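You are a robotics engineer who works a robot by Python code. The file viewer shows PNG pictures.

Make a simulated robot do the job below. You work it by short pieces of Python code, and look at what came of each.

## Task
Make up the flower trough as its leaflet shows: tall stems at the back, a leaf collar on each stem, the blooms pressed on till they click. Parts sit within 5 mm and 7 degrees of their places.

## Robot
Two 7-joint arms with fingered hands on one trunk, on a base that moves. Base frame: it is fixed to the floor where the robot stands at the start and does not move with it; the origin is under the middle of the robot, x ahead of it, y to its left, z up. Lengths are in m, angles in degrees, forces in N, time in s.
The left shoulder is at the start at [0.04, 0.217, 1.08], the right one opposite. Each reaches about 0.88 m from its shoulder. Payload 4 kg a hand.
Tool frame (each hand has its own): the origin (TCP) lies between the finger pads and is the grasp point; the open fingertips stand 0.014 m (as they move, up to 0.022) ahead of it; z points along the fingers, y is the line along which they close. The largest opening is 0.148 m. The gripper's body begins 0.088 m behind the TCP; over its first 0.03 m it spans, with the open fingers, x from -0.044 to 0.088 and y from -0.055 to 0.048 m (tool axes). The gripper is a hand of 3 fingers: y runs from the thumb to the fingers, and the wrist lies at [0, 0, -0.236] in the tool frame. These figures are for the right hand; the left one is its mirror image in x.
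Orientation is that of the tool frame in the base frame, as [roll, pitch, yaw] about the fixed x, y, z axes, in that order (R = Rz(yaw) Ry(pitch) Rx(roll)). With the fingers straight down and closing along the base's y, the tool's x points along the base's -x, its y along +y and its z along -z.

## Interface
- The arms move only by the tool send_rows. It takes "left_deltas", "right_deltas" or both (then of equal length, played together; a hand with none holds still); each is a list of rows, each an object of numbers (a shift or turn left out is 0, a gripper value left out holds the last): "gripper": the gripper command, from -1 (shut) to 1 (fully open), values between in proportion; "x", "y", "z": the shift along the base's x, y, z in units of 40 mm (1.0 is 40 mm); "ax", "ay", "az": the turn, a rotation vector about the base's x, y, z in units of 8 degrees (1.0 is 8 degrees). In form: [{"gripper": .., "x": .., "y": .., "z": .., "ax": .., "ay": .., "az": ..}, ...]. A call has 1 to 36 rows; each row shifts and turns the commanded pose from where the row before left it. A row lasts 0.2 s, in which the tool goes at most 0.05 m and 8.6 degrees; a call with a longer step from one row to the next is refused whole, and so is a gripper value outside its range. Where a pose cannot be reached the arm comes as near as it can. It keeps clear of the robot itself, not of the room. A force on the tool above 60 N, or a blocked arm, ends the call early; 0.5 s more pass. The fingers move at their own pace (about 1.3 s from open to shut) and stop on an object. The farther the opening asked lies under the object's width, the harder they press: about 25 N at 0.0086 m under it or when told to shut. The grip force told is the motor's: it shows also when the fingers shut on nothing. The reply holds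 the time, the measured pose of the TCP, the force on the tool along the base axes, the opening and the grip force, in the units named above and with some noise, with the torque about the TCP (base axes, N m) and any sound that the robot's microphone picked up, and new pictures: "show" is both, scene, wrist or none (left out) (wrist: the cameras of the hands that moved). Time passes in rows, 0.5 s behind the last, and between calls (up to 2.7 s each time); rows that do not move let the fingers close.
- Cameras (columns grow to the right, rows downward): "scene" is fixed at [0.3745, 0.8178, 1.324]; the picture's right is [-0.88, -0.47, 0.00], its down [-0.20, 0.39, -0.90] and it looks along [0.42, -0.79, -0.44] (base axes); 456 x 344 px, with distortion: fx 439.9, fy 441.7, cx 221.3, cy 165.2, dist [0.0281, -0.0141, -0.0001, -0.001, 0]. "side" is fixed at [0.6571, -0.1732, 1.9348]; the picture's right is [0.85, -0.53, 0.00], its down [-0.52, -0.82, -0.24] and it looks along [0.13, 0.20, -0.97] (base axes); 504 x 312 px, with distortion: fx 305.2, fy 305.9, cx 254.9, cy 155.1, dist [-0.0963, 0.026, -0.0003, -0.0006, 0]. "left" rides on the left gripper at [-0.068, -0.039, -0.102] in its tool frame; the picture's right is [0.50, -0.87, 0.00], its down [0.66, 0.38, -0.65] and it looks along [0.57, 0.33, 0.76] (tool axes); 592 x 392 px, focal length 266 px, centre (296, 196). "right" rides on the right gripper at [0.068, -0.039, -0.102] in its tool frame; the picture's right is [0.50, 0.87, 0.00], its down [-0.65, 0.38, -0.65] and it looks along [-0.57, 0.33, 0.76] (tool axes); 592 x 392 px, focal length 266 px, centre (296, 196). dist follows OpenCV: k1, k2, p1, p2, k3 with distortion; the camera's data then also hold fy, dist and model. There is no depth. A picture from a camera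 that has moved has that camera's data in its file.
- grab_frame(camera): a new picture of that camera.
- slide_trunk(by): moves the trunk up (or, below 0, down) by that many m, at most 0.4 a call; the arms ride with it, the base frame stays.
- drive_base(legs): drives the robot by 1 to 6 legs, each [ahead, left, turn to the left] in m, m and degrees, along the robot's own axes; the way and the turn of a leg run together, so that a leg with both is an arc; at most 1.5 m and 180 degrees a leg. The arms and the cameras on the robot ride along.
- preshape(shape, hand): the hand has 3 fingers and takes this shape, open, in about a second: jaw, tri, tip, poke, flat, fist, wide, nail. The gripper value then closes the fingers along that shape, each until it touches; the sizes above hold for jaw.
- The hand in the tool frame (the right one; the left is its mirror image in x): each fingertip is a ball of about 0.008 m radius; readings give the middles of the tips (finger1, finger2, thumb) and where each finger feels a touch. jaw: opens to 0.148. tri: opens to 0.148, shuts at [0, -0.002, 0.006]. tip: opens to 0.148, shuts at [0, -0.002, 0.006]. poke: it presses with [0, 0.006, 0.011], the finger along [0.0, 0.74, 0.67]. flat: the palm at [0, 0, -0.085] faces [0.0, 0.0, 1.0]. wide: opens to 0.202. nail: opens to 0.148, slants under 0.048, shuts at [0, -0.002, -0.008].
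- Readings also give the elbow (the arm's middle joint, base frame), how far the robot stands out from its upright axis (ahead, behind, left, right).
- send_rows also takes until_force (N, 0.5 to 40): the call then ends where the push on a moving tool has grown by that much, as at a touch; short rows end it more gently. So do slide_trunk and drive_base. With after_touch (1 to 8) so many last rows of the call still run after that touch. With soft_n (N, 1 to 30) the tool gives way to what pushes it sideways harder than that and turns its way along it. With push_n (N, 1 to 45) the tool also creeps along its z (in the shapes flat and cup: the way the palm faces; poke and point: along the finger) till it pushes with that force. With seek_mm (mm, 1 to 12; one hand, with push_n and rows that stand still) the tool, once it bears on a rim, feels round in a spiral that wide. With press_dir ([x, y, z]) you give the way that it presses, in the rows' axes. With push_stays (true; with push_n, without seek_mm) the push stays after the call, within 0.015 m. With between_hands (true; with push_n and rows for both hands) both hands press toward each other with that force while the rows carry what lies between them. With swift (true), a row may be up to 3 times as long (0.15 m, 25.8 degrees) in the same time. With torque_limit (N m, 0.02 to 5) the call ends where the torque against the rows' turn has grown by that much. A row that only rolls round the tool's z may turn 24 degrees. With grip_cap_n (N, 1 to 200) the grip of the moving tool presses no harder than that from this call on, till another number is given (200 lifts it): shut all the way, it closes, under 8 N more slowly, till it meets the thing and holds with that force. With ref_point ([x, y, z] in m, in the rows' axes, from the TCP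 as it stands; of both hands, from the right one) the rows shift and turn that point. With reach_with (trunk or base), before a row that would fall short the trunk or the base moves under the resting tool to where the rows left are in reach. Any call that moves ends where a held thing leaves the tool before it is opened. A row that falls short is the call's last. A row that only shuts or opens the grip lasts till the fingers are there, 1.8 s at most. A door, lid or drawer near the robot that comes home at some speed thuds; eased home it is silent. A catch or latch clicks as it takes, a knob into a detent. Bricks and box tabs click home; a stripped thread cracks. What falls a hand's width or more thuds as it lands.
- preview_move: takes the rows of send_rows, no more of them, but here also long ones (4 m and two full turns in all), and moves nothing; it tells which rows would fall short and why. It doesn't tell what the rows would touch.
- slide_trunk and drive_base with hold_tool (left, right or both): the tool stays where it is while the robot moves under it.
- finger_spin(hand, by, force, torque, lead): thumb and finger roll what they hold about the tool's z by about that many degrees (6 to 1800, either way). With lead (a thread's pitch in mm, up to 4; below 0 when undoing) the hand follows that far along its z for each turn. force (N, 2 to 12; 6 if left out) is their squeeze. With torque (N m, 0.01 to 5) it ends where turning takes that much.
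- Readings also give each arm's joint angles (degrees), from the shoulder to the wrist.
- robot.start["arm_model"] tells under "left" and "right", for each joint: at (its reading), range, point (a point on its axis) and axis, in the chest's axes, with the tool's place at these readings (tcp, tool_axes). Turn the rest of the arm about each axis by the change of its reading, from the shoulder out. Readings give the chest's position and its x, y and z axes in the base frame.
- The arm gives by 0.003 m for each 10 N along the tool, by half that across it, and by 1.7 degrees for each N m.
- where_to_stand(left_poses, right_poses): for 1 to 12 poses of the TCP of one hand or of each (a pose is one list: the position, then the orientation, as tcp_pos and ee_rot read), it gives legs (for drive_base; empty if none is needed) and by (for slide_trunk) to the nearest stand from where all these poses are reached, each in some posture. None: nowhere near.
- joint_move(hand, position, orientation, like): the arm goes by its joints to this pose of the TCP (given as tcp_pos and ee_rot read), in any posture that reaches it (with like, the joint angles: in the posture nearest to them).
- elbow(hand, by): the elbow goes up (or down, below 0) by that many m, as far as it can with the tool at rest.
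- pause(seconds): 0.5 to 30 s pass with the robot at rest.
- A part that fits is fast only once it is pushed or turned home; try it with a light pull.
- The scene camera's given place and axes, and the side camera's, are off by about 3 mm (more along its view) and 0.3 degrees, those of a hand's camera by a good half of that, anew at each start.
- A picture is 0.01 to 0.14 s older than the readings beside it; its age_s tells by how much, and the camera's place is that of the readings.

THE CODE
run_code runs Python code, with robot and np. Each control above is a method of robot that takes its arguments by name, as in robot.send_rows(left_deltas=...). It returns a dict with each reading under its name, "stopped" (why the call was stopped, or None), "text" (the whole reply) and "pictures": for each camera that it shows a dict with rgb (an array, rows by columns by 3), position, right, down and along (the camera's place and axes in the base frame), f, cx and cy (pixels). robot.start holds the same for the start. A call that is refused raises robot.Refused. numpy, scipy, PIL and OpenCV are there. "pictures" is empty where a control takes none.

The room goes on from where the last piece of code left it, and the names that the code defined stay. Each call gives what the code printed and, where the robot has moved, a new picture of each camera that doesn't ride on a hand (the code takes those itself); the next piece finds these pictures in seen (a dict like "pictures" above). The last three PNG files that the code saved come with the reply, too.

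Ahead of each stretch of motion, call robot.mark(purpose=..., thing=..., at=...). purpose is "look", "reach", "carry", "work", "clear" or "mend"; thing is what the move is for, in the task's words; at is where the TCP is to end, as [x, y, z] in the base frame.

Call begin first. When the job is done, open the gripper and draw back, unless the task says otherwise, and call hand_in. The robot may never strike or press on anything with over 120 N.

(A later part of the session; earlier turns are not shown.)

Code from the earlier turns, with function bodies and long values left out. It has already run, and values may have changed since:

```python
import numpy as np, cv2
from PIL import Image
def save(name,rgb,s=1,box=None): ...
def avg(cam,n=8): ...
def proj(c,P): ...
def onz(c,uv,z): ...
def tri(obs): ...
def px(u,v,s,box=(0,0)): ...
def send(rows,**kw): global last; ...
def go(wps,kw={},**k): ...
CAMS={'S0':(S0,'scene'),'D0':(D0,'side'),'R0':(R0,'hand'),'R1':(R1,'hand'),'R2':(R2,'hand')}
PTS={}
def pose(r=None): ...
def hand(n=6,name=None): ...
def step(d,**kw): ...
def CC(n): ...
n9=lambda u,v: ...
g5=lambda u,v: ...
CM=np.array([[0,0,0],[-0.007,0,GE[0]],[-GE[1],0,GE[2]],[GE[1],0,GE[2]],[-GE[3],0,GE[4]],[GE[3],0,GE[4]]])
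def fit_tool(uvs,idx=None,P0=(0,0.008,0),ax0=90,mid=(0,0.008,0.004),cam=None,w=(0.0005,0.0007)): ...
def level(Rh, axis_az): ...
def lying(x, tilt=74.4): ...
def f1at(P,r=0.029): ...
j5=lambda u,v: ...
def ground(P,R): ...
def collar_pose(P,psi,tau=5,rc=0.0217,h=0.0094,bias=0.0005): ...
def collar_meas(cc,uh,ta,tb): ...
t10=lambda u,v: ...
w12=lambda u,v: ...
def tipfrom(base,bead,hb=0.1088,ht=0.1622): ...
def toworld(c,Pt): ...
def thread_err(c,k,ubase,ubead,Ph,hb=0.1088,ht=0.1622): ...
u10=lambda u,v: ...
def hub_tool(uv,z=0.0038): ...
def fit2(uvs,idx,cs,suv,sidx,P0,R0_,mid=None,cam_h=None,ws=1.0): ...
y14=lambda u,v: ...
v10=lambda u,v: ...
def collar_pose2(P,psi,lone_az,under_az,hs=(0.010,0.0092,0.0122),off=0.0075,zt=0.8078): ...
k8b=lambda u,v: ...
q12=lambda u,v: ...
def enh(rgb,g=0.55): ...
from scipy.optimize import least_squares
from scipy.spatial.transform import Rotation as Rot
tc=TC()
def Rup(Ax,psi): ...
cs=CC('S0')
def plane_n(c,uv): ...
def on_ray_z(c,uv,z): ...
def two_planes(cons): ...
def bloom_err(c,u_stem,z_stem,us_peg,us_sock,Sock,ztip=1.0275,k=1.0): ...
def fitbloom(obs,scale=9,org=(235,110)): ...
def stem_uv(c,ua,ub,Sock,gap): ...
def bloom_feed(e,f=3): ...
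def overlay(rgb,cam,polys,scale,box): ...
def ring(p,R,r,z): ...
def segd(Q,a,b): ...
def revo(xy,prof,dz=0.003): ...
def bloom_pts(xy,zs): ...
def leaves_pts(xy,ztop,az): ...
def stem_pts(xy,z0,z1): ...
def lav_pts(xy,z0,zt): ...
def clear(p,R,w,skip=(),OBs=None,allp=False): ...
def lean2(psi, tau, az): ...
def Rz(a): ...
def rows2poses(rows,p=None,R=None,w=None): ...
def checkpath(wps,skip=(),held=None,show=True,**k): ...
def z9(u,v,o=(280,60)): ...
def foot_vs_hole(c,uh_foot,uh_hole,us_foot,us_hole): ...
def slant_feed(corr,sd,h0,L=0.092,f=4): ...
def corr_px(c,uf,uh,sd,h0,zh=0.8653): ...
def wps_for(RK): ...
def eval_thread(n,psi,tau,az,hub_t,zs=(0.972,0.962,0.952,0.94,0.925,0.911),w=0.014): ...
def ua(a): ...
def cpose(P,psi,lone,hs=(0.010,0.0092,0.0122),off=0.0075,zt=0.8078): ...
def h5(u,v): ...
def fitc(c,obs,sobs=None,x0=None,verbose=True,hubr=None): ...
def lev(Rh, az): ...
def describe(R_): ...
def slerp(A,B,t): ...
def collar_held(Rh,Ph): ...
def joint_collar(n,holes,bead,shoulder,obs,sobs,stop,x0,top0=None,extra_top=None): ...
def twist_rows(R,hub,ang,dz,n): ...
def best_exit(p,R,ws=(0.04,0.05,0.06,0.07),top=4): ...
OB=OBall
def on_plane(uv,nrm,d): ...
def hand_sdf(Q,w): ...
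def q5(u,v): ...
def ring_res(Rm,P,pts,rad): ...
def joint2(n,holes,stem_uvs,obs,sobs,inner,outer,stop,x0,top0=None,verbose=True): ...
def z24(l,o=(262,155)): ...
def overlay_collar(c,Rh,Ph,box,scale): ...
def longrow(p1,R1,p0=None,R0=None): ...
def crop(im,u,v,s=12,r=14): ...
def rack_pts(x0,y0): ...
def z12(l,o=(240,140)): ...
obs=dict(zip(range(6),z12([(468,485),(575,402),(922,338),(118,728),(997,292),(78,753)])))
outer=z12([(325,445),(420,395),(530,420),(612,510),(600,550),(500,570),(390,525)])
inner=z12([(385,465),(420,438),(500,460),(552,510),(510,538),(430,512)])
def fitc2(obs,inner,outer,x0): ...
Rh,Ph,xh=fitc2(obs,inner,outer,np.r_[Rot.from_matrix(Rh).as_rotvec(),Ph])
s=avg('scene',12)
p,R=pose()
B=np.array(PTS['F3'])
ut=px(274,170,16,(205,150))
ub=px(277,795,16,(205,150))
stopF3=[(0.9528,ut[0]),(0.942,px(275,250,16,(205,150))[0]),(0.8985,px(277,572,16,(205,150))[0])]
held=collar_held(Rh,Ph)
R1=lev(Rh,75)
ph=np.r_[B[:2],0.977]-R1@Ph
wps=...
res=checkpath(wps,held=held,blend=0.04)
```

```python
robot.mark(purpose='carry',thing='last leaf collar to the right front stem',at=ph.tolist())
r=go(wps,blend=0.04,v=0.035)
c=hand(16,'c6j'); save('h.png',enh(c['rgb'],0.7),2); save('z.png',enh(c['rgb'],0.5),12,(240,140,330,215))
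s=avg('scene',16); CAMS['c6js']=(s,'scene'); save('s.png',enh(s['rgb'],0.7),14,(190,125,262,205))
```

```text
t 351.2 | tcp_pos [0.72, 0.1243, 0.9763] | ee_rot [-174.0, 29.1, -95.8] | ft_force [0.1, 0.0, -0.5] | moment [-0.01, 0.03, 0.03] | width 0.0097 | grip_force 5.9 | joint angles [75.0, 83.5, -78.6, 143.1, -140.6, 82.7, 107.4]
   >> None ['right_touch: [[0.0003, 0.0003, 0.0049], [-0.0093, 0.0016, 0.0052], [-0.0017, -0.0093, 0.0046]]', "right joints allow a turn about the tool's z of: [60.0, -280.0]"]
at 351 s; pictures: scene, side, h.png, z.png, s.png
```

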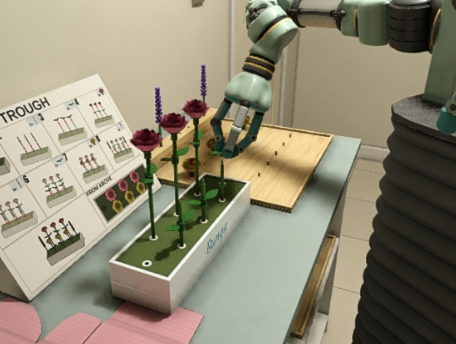

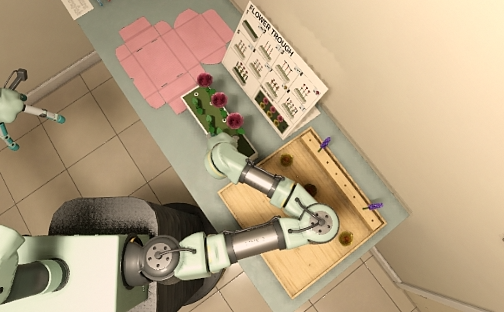

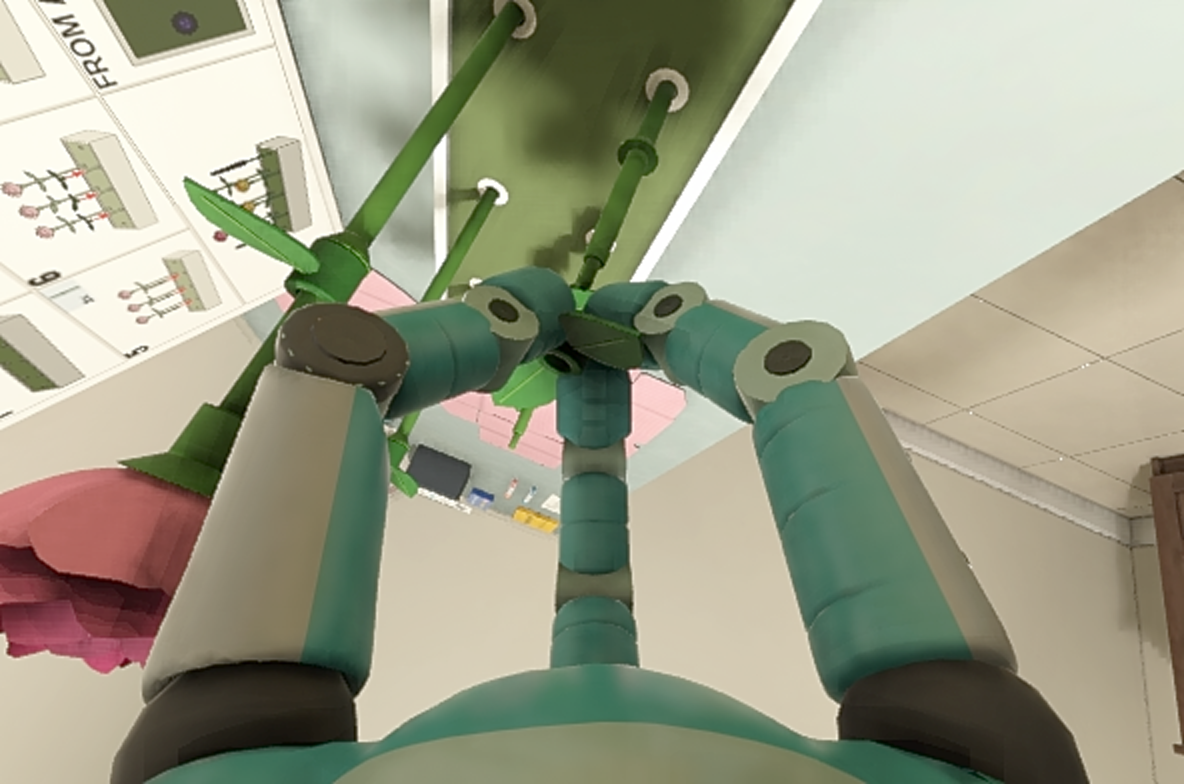

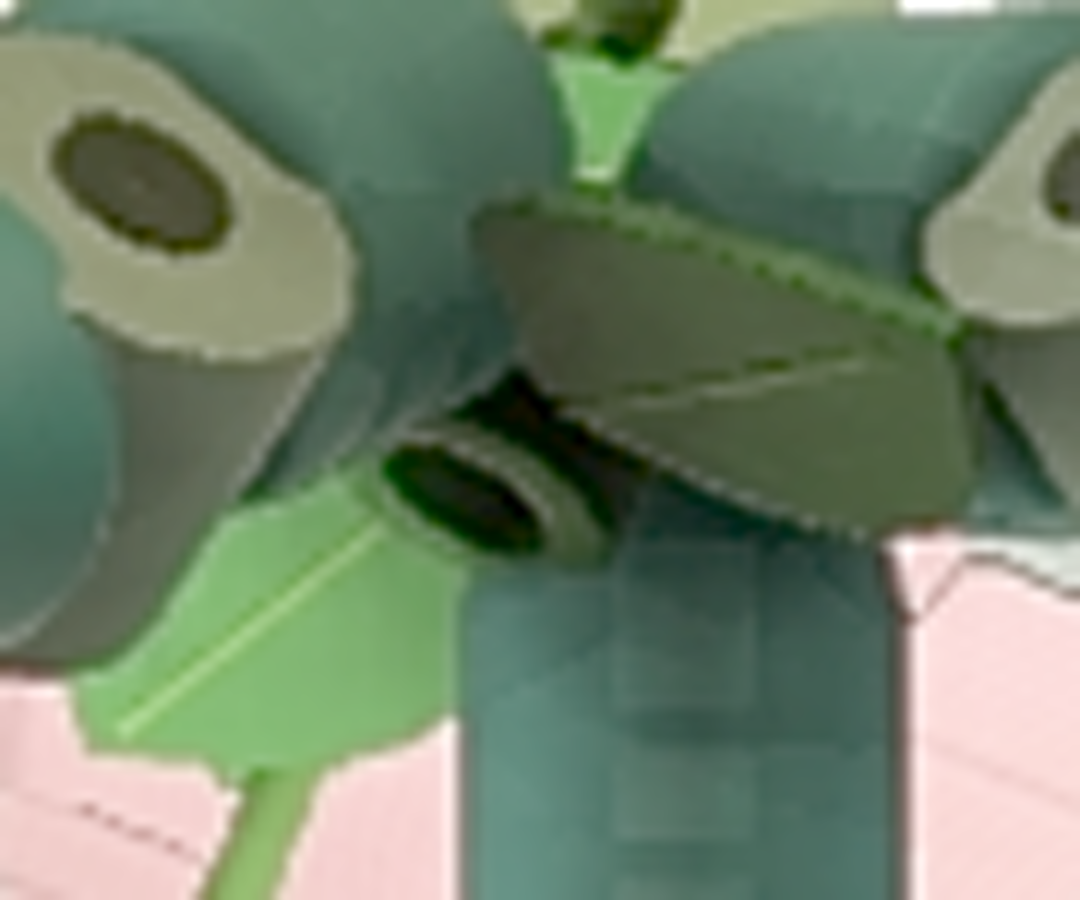

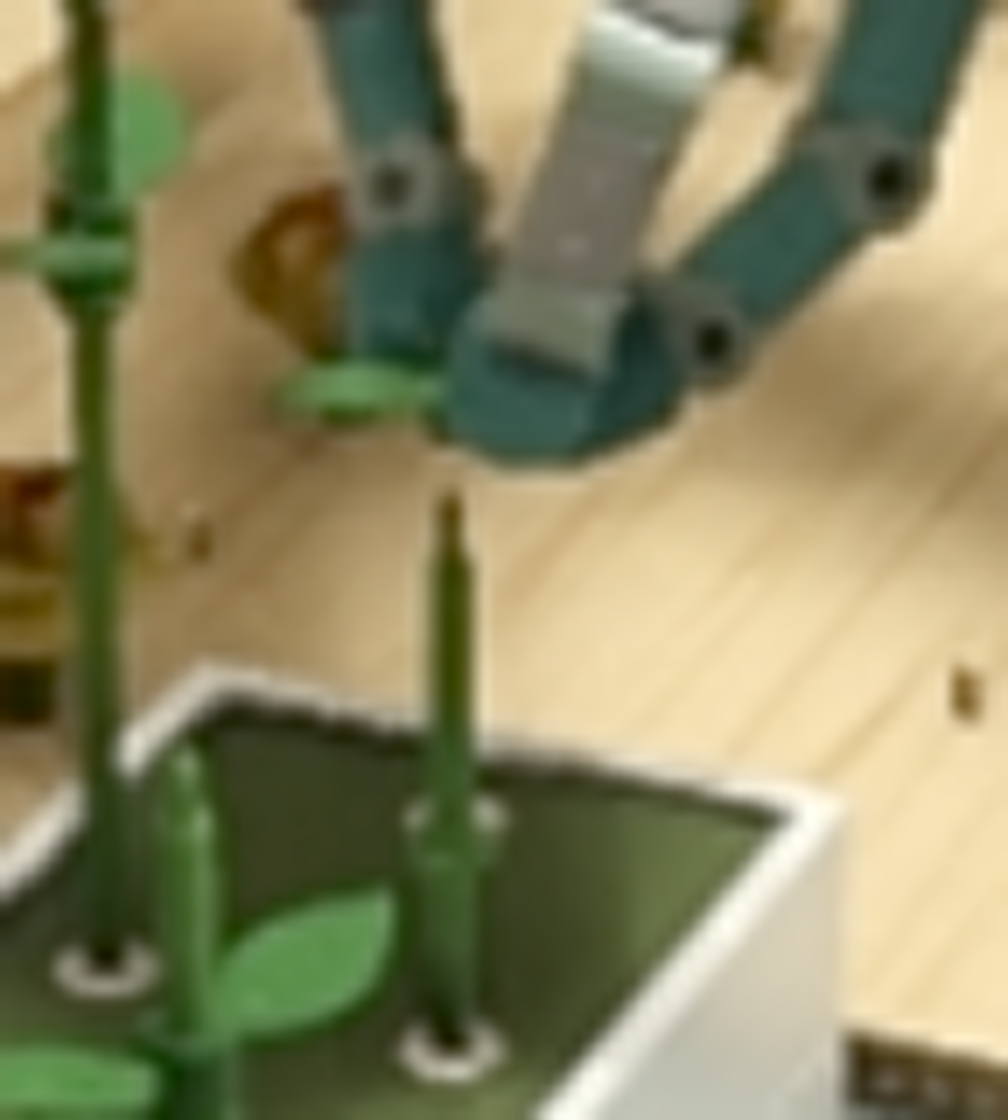

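```python
save('z2.png',enh(c['rgb'],0.6),8,(230,0,355,150))
save('z3.png',enh(c['rgb'],0.55),24,(278,112,320,158))
```

```text
at 351 s; pictures: z2.png, z3.png
```

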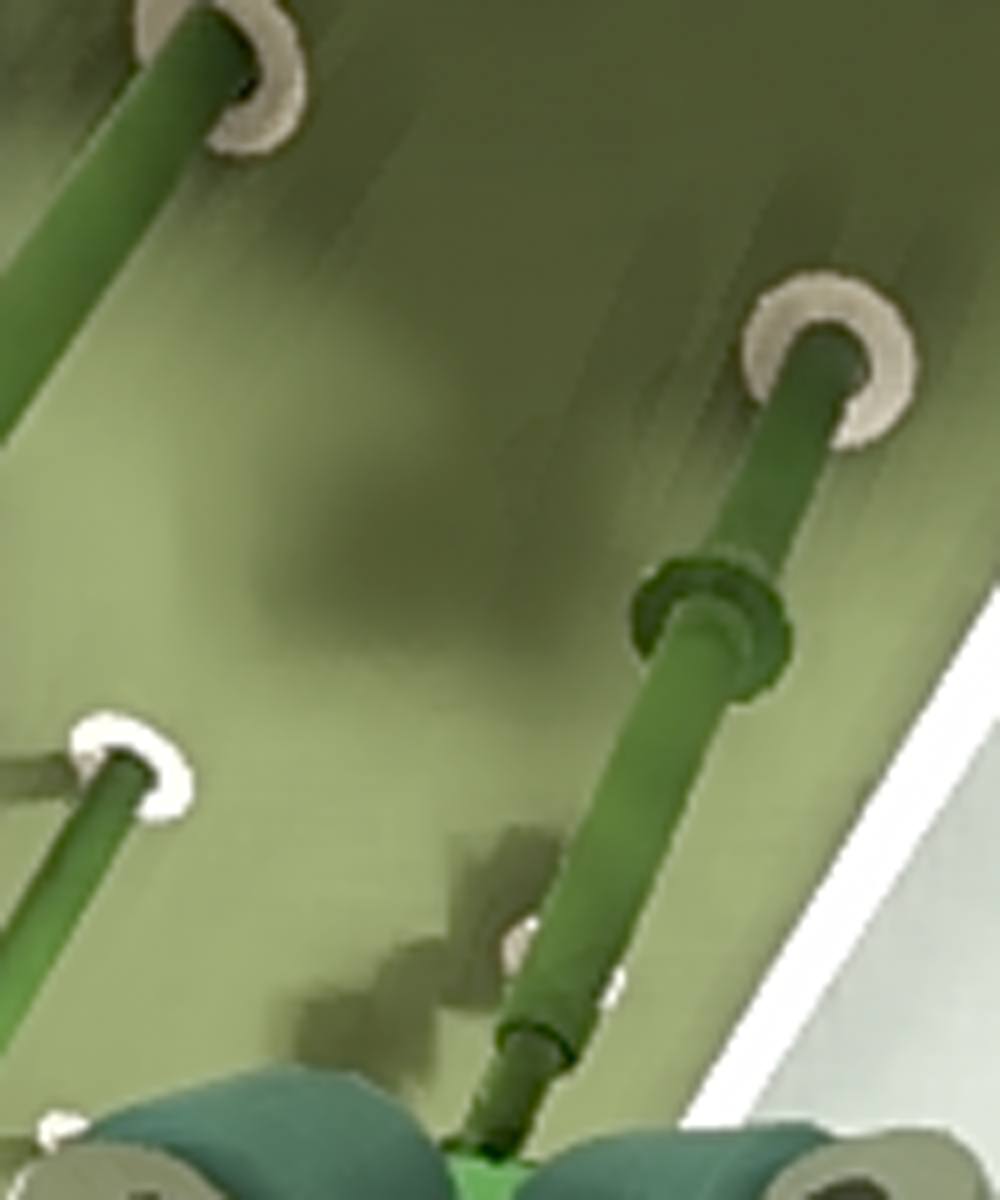

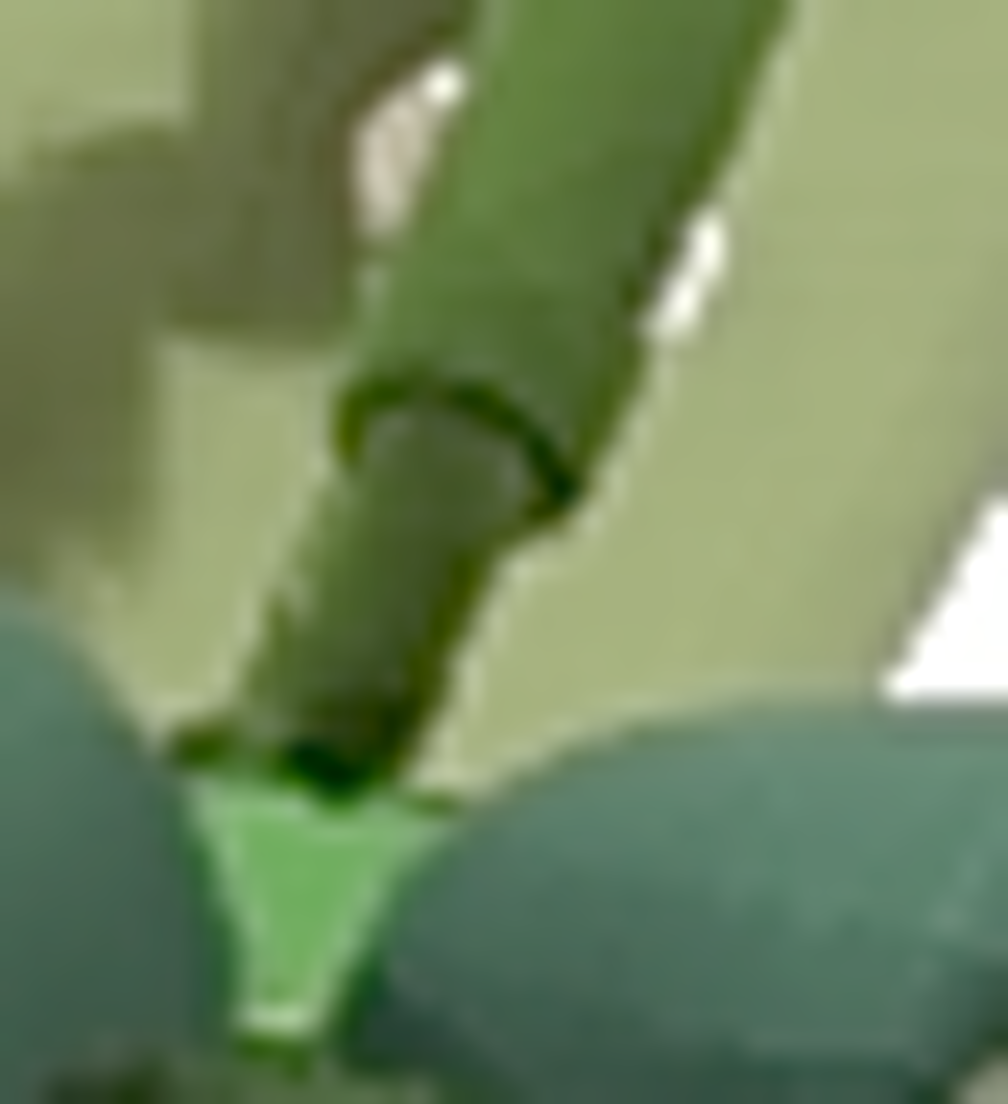

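```python
z8=lambda u,v:px(u,v,8,(230,0))
holes={'F3':z8(830,360),'B3':z8(221,55),'B2':z8(131.5,767)}
stem_uvs=[(0.8985,z8(711,631)),(0.9442,px(457,457,24,(278,112))),(None,px(335,730,24,(278,112))),(None,z8(620,850))]
obs=dict(zip(range(6),z12([(463,497),(565,408),(868,362),(122,732),(962,325),(88,752)])))
inner=z12([(380,465),(420,445),(490,475),(545,525),(520,552),(440,530)])
outer=z12([(420,418),(520,448),(602,520),(598,566),(480,570)])
sobs={5:px(275,400,14,(190,125))}
e,Rh,Ph,xh,up=joint2('F3',holes,stem_uvs,obs,sobs,inner,outer,stopF3,xh); print('e',e)
e2,_,_,_,up2=joint2('F3',holes,stem_uvs,obs,{},inner,outer,stopF3,xh,verbose=False); print(e2,up2)
e3,_,_,_,up3=joint2('F3',holes,stem_uvs,obs,sobs,inner,outer,None,xh,verbose=False); print(e3,up3)
```

```text
res [-0.2  0.1 -1.3  1.8  1.9 -0.4  0.2  0.5 -1.1  0.9  0.6  0.5  0.2  0.1 -0.7  0.  -1.4 -0.4  0.7  0.1 -1.2  0.5  0.8 -0.3 -0.3  0.4  1.   0.2 -0.5  0.4 -0.6  1.5 -1.6 -1.1  1.5  0.5  0.1  1.   0.6 -0.3 -0.7 -1.7 -0.4
  0.2 -0.1  0.6]
hand off [-0.001  -0.0022 -0.0005] hub top tool [-0.0081 -0.0056  0.0037] up world [0.0234 0.0206 0.9995] tilt 1.7856727235423033 leaf az 76.4577208009516
stem top [0.7274 0.1309 0.9528] hub top [0.7258 0.13   0.977 ] hub bottom [0.7255 0.1298 0.965 ]
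e [ 0.0018  0.0011 -0.0122]
[ 0.0018  0.0014 -0.0124] [0.0232 0.0218 0.9995]
[ 0.0018  0.0005 -0.0122] [0.0235 0.0204 0.9995]
at 351 s; pictures: none, as the robot has not moved
```

```python
p,R=pose()
rv=np.cross(up,[0,0,1.]); a=np.degrees(rv)/8
hubb=R@(Ph-0.012*Rh[:,2]); dh=hubb-Rot.from_rotvec(rv).apply(hubb)
d=np.array([e[0],e[1],0])*0.85+dh
rows=[dict(step(d*0.7+[0,0,-0.003]),ax=a[0]*0.7,ay=a[1]*0.7),dict(step(d*0.3+[0,0,-0.004]),ax=a[0]*0.3,ay=a[1]*0.3),step([0,0,-0.004]),step([0,0,-0.0035]),step([0,0,-0.003])]
robot.mark(purpose='carry',thing='last leaf collar onto the right front stem',at=(p+d+[0,0,-0.0175]).tolist())
r=send(rows,until_force=1.5)
c=hand(16,'c6k'); save('z2.png',enh(c['rgb'],0.6),8,(230,10,355,160)); save('z.png',enh(c['rgb'],0.5),12,(240,140,330,215))
s=avg('scene',16); save('s.png',enh(s['rgb'],0.7),14,(190,125,262,205))
```

```text
t 352.6 | tcp_pos [0.7218, 0.124, 0.9588] | ee_rot [-172.5, 30.4, -95.3] | ft_force [0.7, 0.0, -0.6] | moment [0.04, 0.0, 0.02] | width 0.0096 | grip_force 5.5 | joint angles [71.4, 83.6, -80.5, 143.6, -146.5, 79.2, 110.9]
   >> None ['right_touch: [[0.0006, 0.0001, 0.0039], [-0.009, 0.0018, 0.0046], [-0.0026, -0.0094, 0.0051]]', "right joints allow a turn about the tool's z of: [60.0, -290.0]"]
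at 353 s; pictures: scene, side, z2.png, z.png, s.png
```

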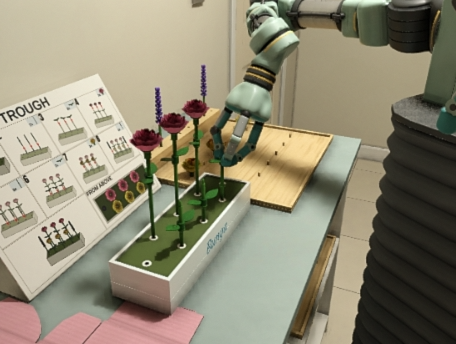

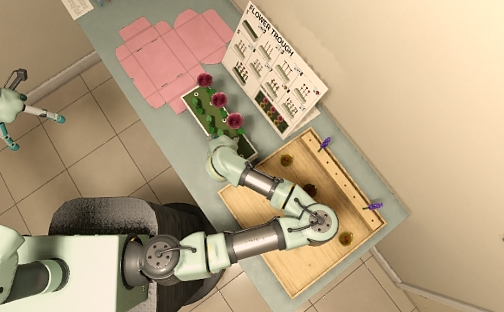

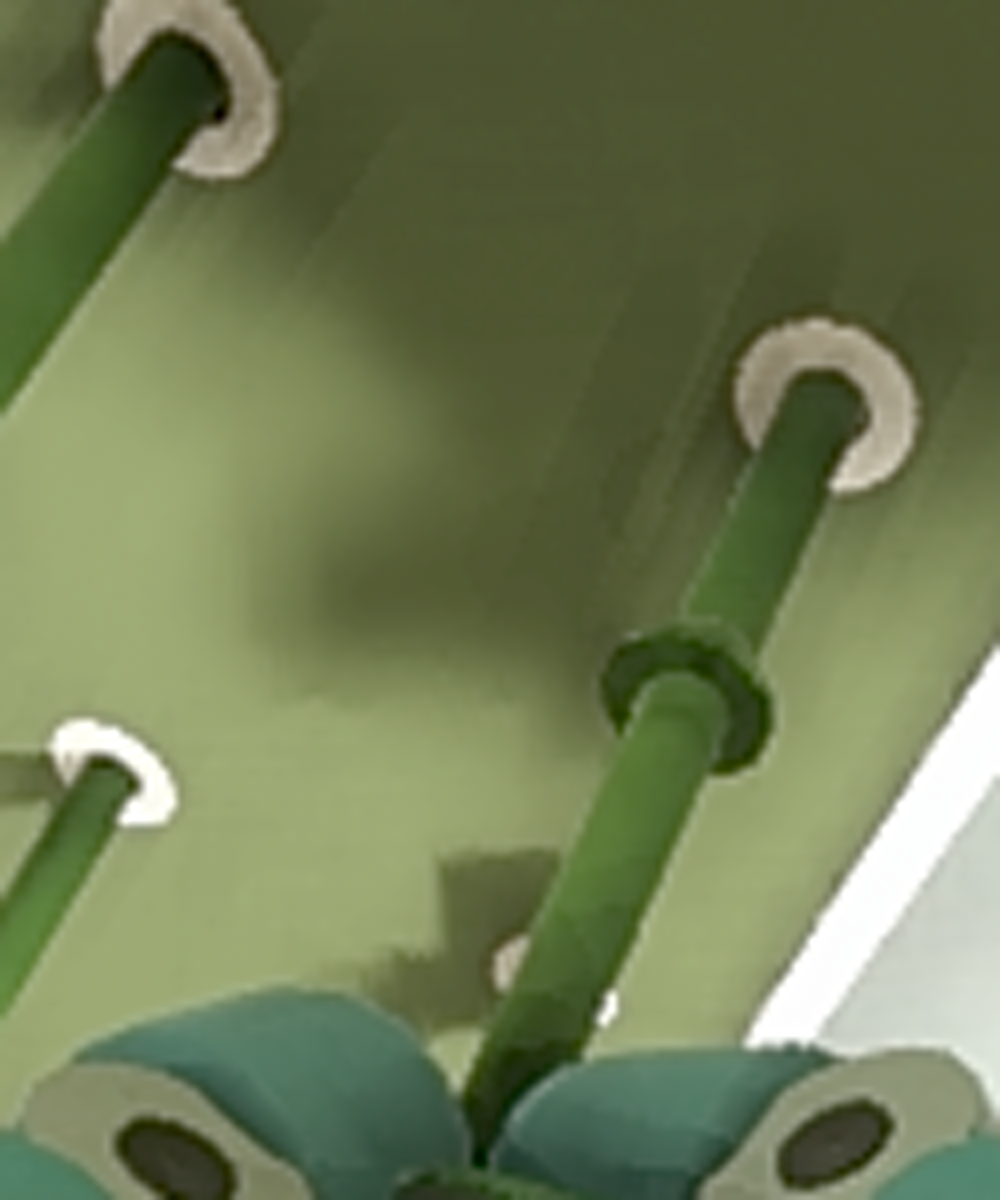

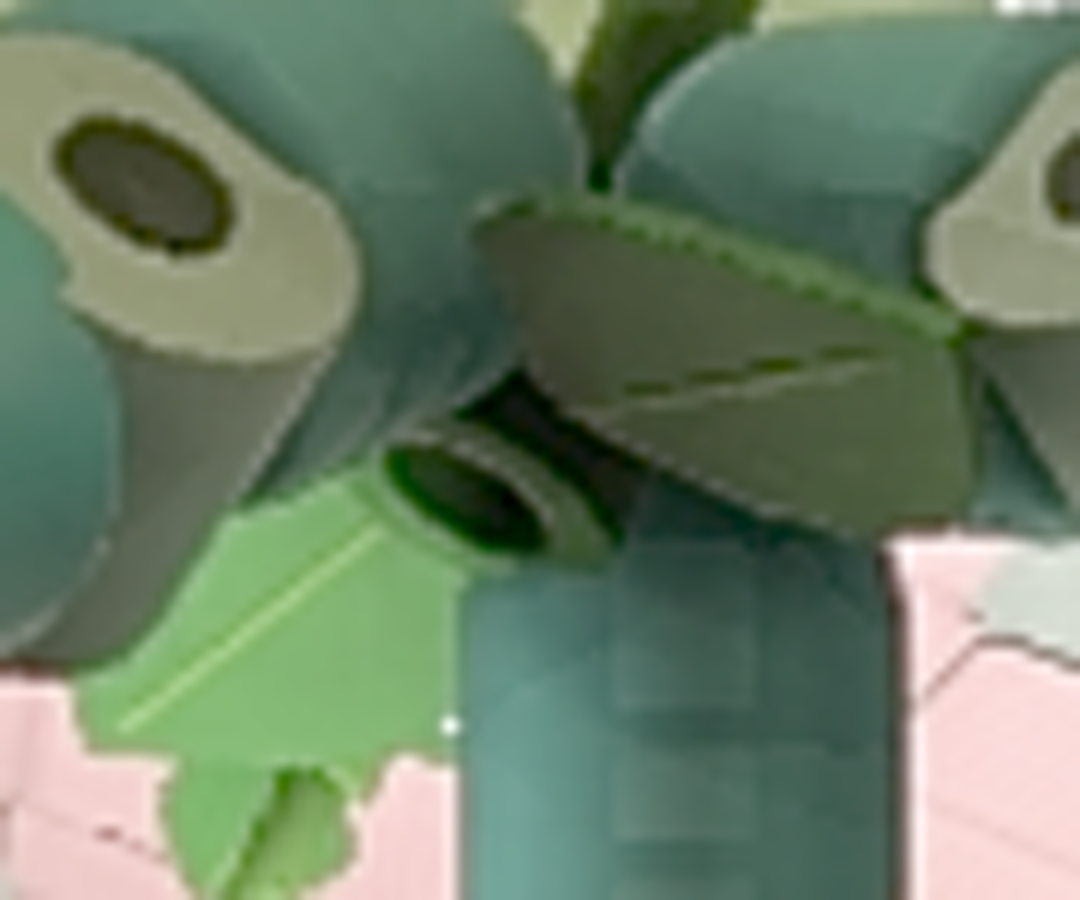

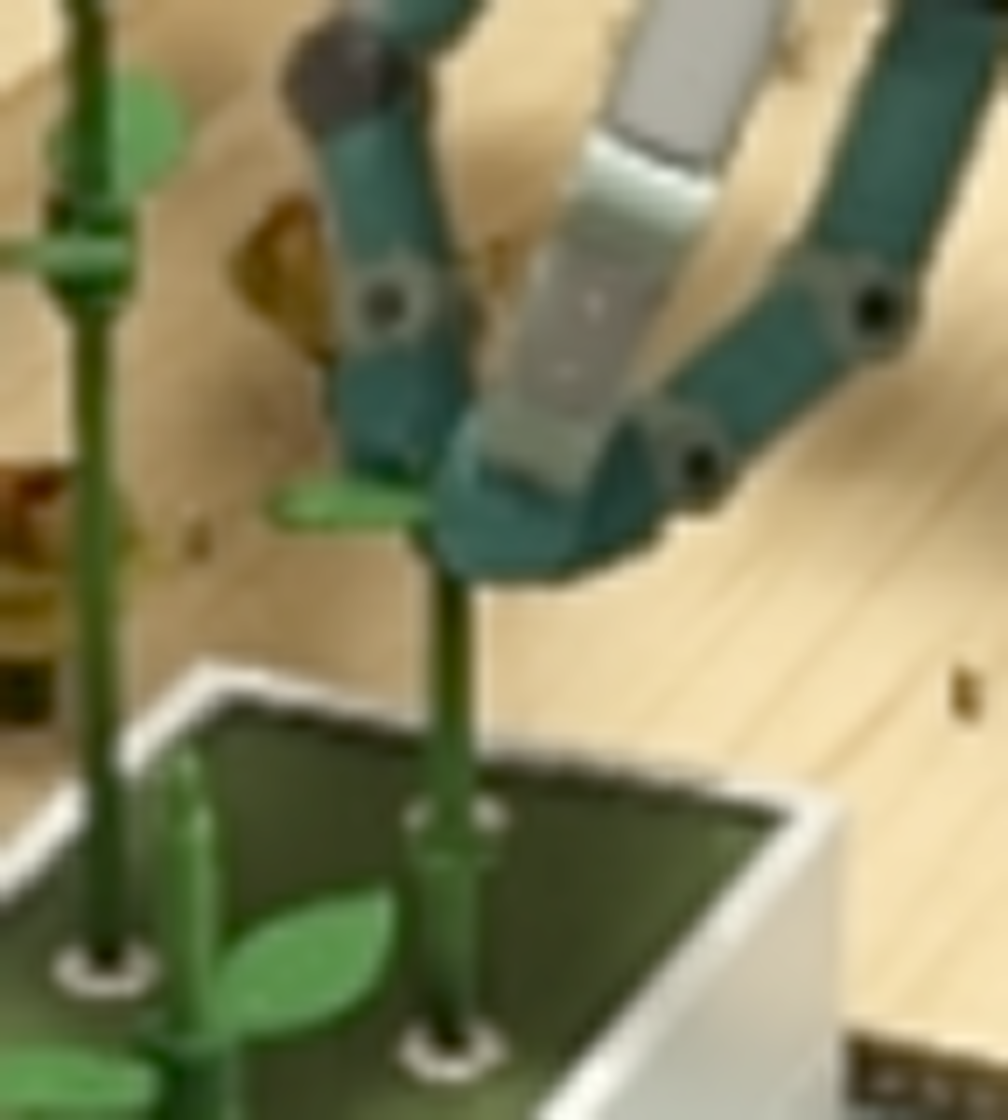

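```python
z8=lambda u,v:px(u,v,8,(230,10))
holes={'F3':z8(826,405),'B3':z8(187,75),'B2':z8(114,772)}
stem_uvs=[(0.8985,z8(687,702)),(None,z8(585,935)),(None,z8(537,1040))]
sobs={5:px(267,515,14,(190,125))}
obs=dict(zip(range(6),z12([(464,497),(566,410),(868,362),(122,730),(964,327),(89,751)])))
e,Rh,Ph,xh,up=joint2('F3',holes,stem_uvs,obs,sobs,inner,outer,stopF3,xh); print('e',e)
```

```text
res [-0.2  0.1 -1.4  1.6  2.  -0.2  0.2  0.6 -1.2  0.8  0.4  0.5  0.1  0.1 -0.7  0.  -1.4 -0.5  0.7  0.1 -1.2  0.5  0.7 -0.4 -0.3 -0.1  0.5  0.  -0.1  0.2 -0.1  0.8 -0.3  0.1  0.1  0.3  0.  -0.5 -1.4 -0.5 -0.8 -0.1  0.9
  0.6]
hand off [-0.0019 -0.0006 -0.001 ] hub top tool [-0.008  -0.0056  0.0035] up world [-0.0005  0.0019  1.    ] tilt 0.11304840128339594 leaf az 76.19086629673718
stem top [0.7267 0.1328 0.9528] hub top [0.7267 0.1311 0.9594] hub bottom [0.7267 0.131  0.9474]
e [0.     0.0018 0.0054]
at 353 s; pictures: none, as the robot has not moved
```

```python
p,R=pose(); hub=R@(Ph-0.006*Rh[:,2])
rows=[step([0.0001,0.0005,-0.001]),step([0,0,-0.002]),step([0,0,-0.003]),step([0,0,-0.004])]+[step([0,0,-0.005])]*4+twist_rows(R,hub,11,0.014,4)+[step([0,0,-0.0018])]*5
ps=rows2poses(rows); print(min(clear(a,b,0.011,skip=('stemF3',)) for a,b,_ in ps)); pv=robot.preview_move(right_deltas=rows)['text']; print(pv[:150])
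if 'every row' in pv:
    robot.mark(purpose='carry',thing='last leaf collar onto the right front stem',at=[float(p[0]),float(p[1]),0.912])
    r=send(rows,until_force=1.6)
    p,R=pose(); print('hub top',p+R@Ph,'axis',np.degrees(np.arctan2(*(R@Rh[:,0])[1::-1])))
    c=hand(8,'c6l'); save('h.png',enh(c['rgb'],0.7),2)
    s=avg('scene',8); save('s.png',enh(s['rgb'],0.7),14,(190,135,262,215))
```

```text
(12.3, 'leafB3', 'th')
every row is in reach
right fingertips at the last pose, as now bent (base frame): [[0.721, 0.121, 0.899], [0.715, 0.136, 0.905], [0.736, 0.126, 0.902
t 356.2 | tcp_pos [0.7236, 0.1235, 0.9138] | ee_rot [-172.3, 30.4, -84.1] | ft_force [0.0, -0.4, 0.7] | moment [0.01, -0.02, 0.0] | width 0.0099 | grip_force 5.6 | joint angles [64.3, 85.1, -83.8, 137.8, -143.8, 62.5, 102.1]
   >> stopped in row 16 (right hand): the force on the tool changed by as much as was asked; the commanded pose now lies on the row's line, as far along as the tool got ['right_touch: [[0.0005, 0.0011, 0.0054], [-0.0091, 0.002, 0.0046], [-0.0022, -0.0076, 0.0046]]', "right joints allow a turn about the tool's z of: [70.0, -270.0]", "stopped in row 16 (right hand): the force on the tool changed by as much as was asked; the commanded pose now lies on the row's line, as far along as the tool got"]
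hub top [0.7288 0.1323 0.9155] axis 87.28939882845938
at 356 s; pictures: scene, side, h.png, s.png
```

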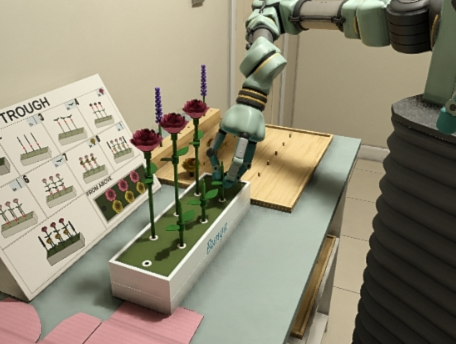

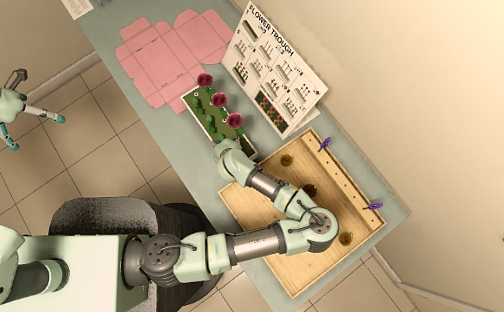

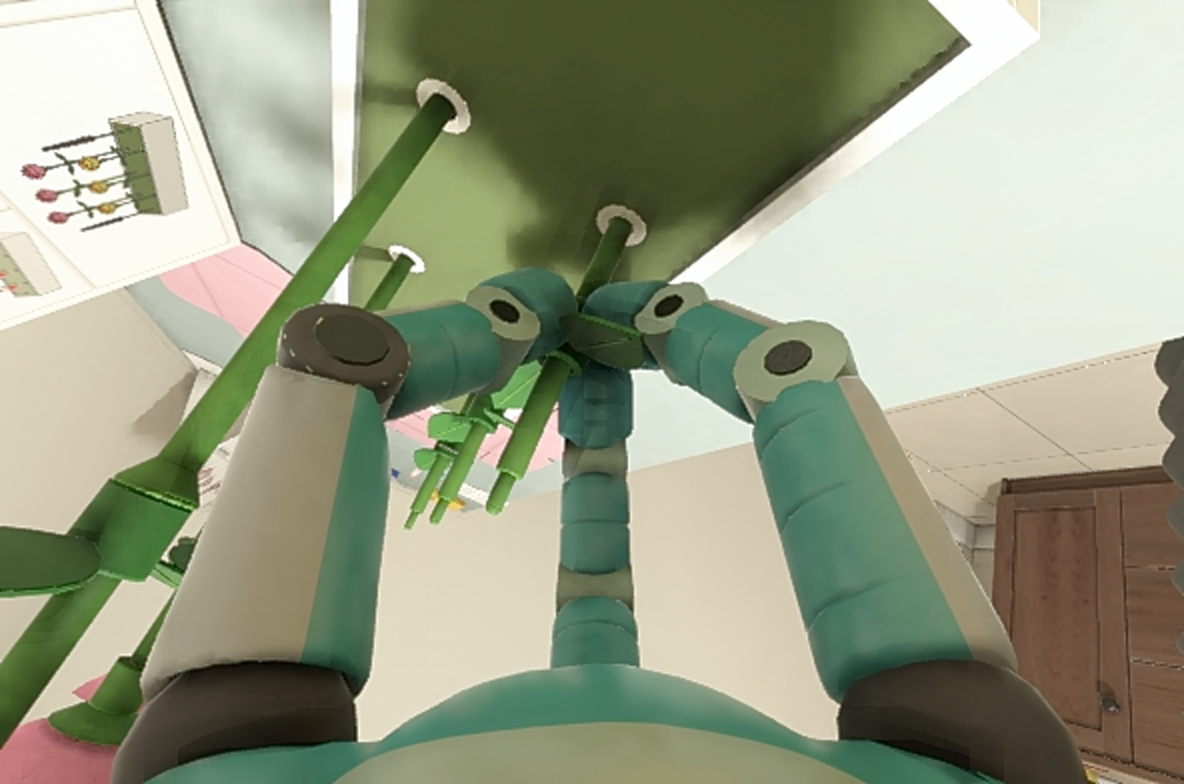

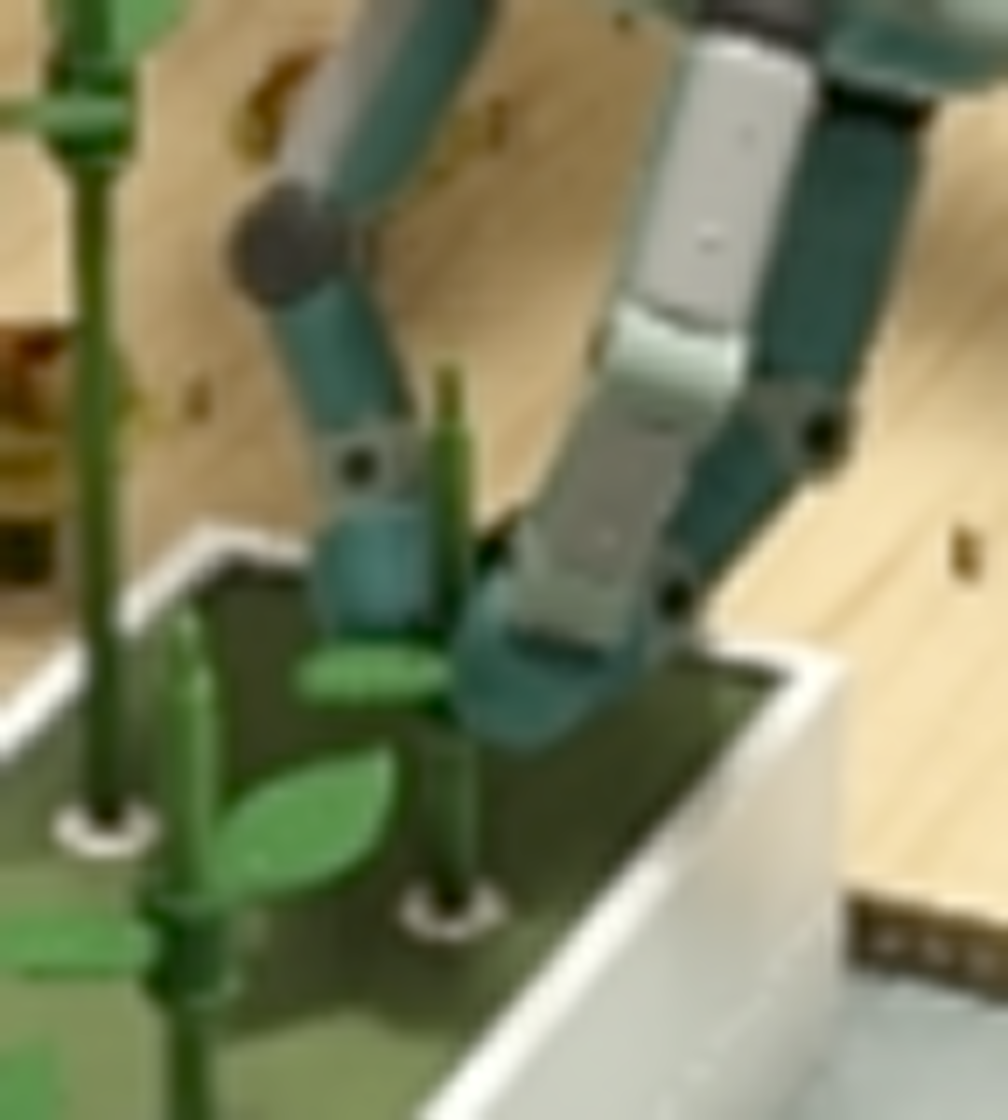

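```python
p,R=pose()
OB['leafF3']=leaves_pts(PTS['F3'][:2],0.9117,87)
for w in (0.04,0.05,0.058): print(w,clear(p,R,w,allp=True))
best_exit(p,R,ws=(0.04,0.046,0.052))
print('bloom twist')
for n in ('F1','F2','F3'):
  for tau in (0,4,8,11):
    print(n,tau,[(psi,)+clear(np.r_[PTS[n][:2],0.982]+(lean2(psi,tau,psi-30)[:,2]*-0.006+[0,0,-0.006]),lean2(psi,tau,psi-30),w,skip=('stem'+n,))[::2] for psi,w in ((207,0.05),(214,0.05),(221,0.05),(228,0.05),(234,0.05),(234,0.06))])
```

```text
0.04 [(1.5, 'leafF3', 'f2'), (8.7, 'stemB3', 'th'), (12.9, 'leafB3', 'th'), (13.0, 'stemF3', 'th')]
0.05 [(4.0, 'leafF3', 'f2'), (5.1, 'stemB3', 'th'), (11.6, 'leafB3', 'th'), (17.7, 'stemF3', 'f2')]
0.058 [(2.2, 'stemB3', 'th'), (6.5, 'leafF3', 'f2'), (10.6, 'leafB3', 'th'), (16.4, 'leafF2', 'f2')]
[((1.5, 'leafF3', 'f2'), 0.04, 270, 0.02, 0.012, (1.5, 'leafF3', 'f2')), ((1.5, 'leafF3', 'f2'), 0.04, 250, 0.02, 0.012, (1.5, 'leafF3', 'f2'))]
[((3.0, 'leafF3', 'f2'), 0.046, 270, 0.02, 0.012, (3.0, 'leafF3', 'f2')), ((3.0, 'leafF3', 'f2'), 0.046, 270, 0.014, 0.008, (3.0, 'leafF3', 'f2'))]
[((4.3, 'stemB3', 'th'), 0.052, 270, 0.02, 0.012, (4.3, 'stemB3', 'th')), ((4.3, 'stemB3', 'th'), 0.052, 270, 0.014, 0.016, (4.3, 'stemB3', 'th'))]
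bloom twist
F1 0 [(207, 2.5, 'palm'), (214, 2.5, 'palm'), (221, 2.5, 'palm'), (228, 2.5, 'palm'), (234, -1.7, 'th'), (234, -1.7, 'th')]
F1 4 [(207, 4.4, 'f2'), (214, 5.6, 'palm'), (221, 5.6, 'palm'), (228, 5.5, 'palm'), (234, 2.5, 'th'), (234, 2.7, 'th')]
F1 8 [(207, 5.5, 'f2'), (214, 11.3, 'f2'), (221, 11.5, 'palm'), (228, 10.8, 'th'), (234, 6.1, 'th'), (234, 6.4, 'th')]
F1 11 [(207, 6.2, 'f2'), (214, 12.0, 'f2'), (221, 16.0, 'palm'), (228, 13.5, 'th'), (234, 8.8, 'th'), (234, 8.3, 'th')]
F2 0 [(207, 2.5, 'palm'), (214, 2.5, 'palm'), (221, 0.9, 'th'), (228, -4.9, 'th'), (234, -8.9, 'th'), (234, -9.1, 'th')]
F2 4 [(207, 5.6, 'palm'), (214, 5.7, 'palm'), (221, 2.3, 'th'), (228, -3.4, 'th'), (234, -8.6, 'th'), (234, -9.1, 'th')]
F2 8 [(207, 11.4, 'palm'), (214, 9.3, 'th'), (221, 3.5, 'th'), (228, -2.4, 'th'), (234, -7.4, 'th'), (234, -9.0, 'th')]
F2 11 [(207, 14.8, 'th'), (214, 9.9, 'th'), (221, 4.1, 'th'), (228, -1.6, 'th'), (234, -6.4, 'th'), (234, -8.1, 'th')]
F3 0 [(207, 2.5, 'palm'), (214, 2.5, 'palm'), (221, 2.5, 'palm'), (228, 2.5, 'palm'), (234, -1.8, 'th'), (234, -1.8, 'th')]
F3 4 [(207, 4.5, 'f2'), (214, 5.6, 'palm'), (221, 5.6, 'palm'), (228, 5.5, 'palm'), (234, 2.4, 'th'), (234, 2.6, 'th')]
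F3 8 [(207, 6.0, 'f2'), (214, 9.2, 'f2'), (221, 11.4, 'palm'), (228, 10.7, 'th'), (234, 6.0, 'th'), (234, 6.2, 'th')]
F3 11 [(207, 7.0, 'f2'), (214, 10.2, 'f2'), (221, 14.2, 'f2'), (228, 13.3, 'th'), (234, 8.7, 'th'), (234, 7.1, 'th')]
at 356 s; pictures: none, as the robot has not moved
```

```python
ca=CAMS['c6a'][0]; cg=CAMS['c6g'][0]
def prof_polys(xy,z0):
    return [(np.array([[xy[0]+r_*np.cos(x),xy[1]+r_*np.sin(x),z0+z] for x in np.linspace(0,6.29,50)]),col) for r_,z,col in ((0.0057,0,(255,0,0)),(0.0057,0.012,(255,0,0)),(0.025,0.024,(0,0,255)),(0.025,0.032,(0,255,255)),(0.012,0.046,(255,0,255)))]
s0=CAMS['c6js'][0]
s1=avg('scene',12)
Y1t,res=tri([(cs,px(408,432,5,(110,90))),(cg,px(713,432,2))]); print('Y1 base',Y1t,res, onz(cs,px(408,430,5,(110,90)),0.8078),onz(cg,px(713,430,2),0.8078))
print('Y2 base',onz(cs,px(526,322,5,(110,90)),0.8078),'Y3 base',onz(cs,px(665,194,5,(110,90)),0.8078))
Image.fromarray(overlay(enh(ca['rgb'],0.7),ca,prof_polys((0.9065,-0.1632),0.8078),9,(300,180,405,275))).save('o1.png')
Image.fromarray(overlay(enh(cg['rgb'],0.7),cg,prof_polys(onz(cg,px(713,430,2),0.8078),0.8078),9,(310,200,415,295))).save('o2.png')
Image.fromarray(overlay(enh(s1['rgb'],0.7),cs,prof_polys((0.9038,-0.164),0.8078),20,(195,130,235,165))).save('o3.png')
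```

```text
Y1 base [ 0.8954 -0.0257  0.8053] [-0.0514 -0.0138  0.0138 -0.0077] [ 0.8938 -0.0234  0.8078] [ 0.8961 -0.0297  0.8078]
Y2 base [ 0.9035 -0.1669  0.8078] Y3 base [ 0.9184 -0.382   0.8078]
at 356 s; pictures: o1.png, o2.png, o3.png
```

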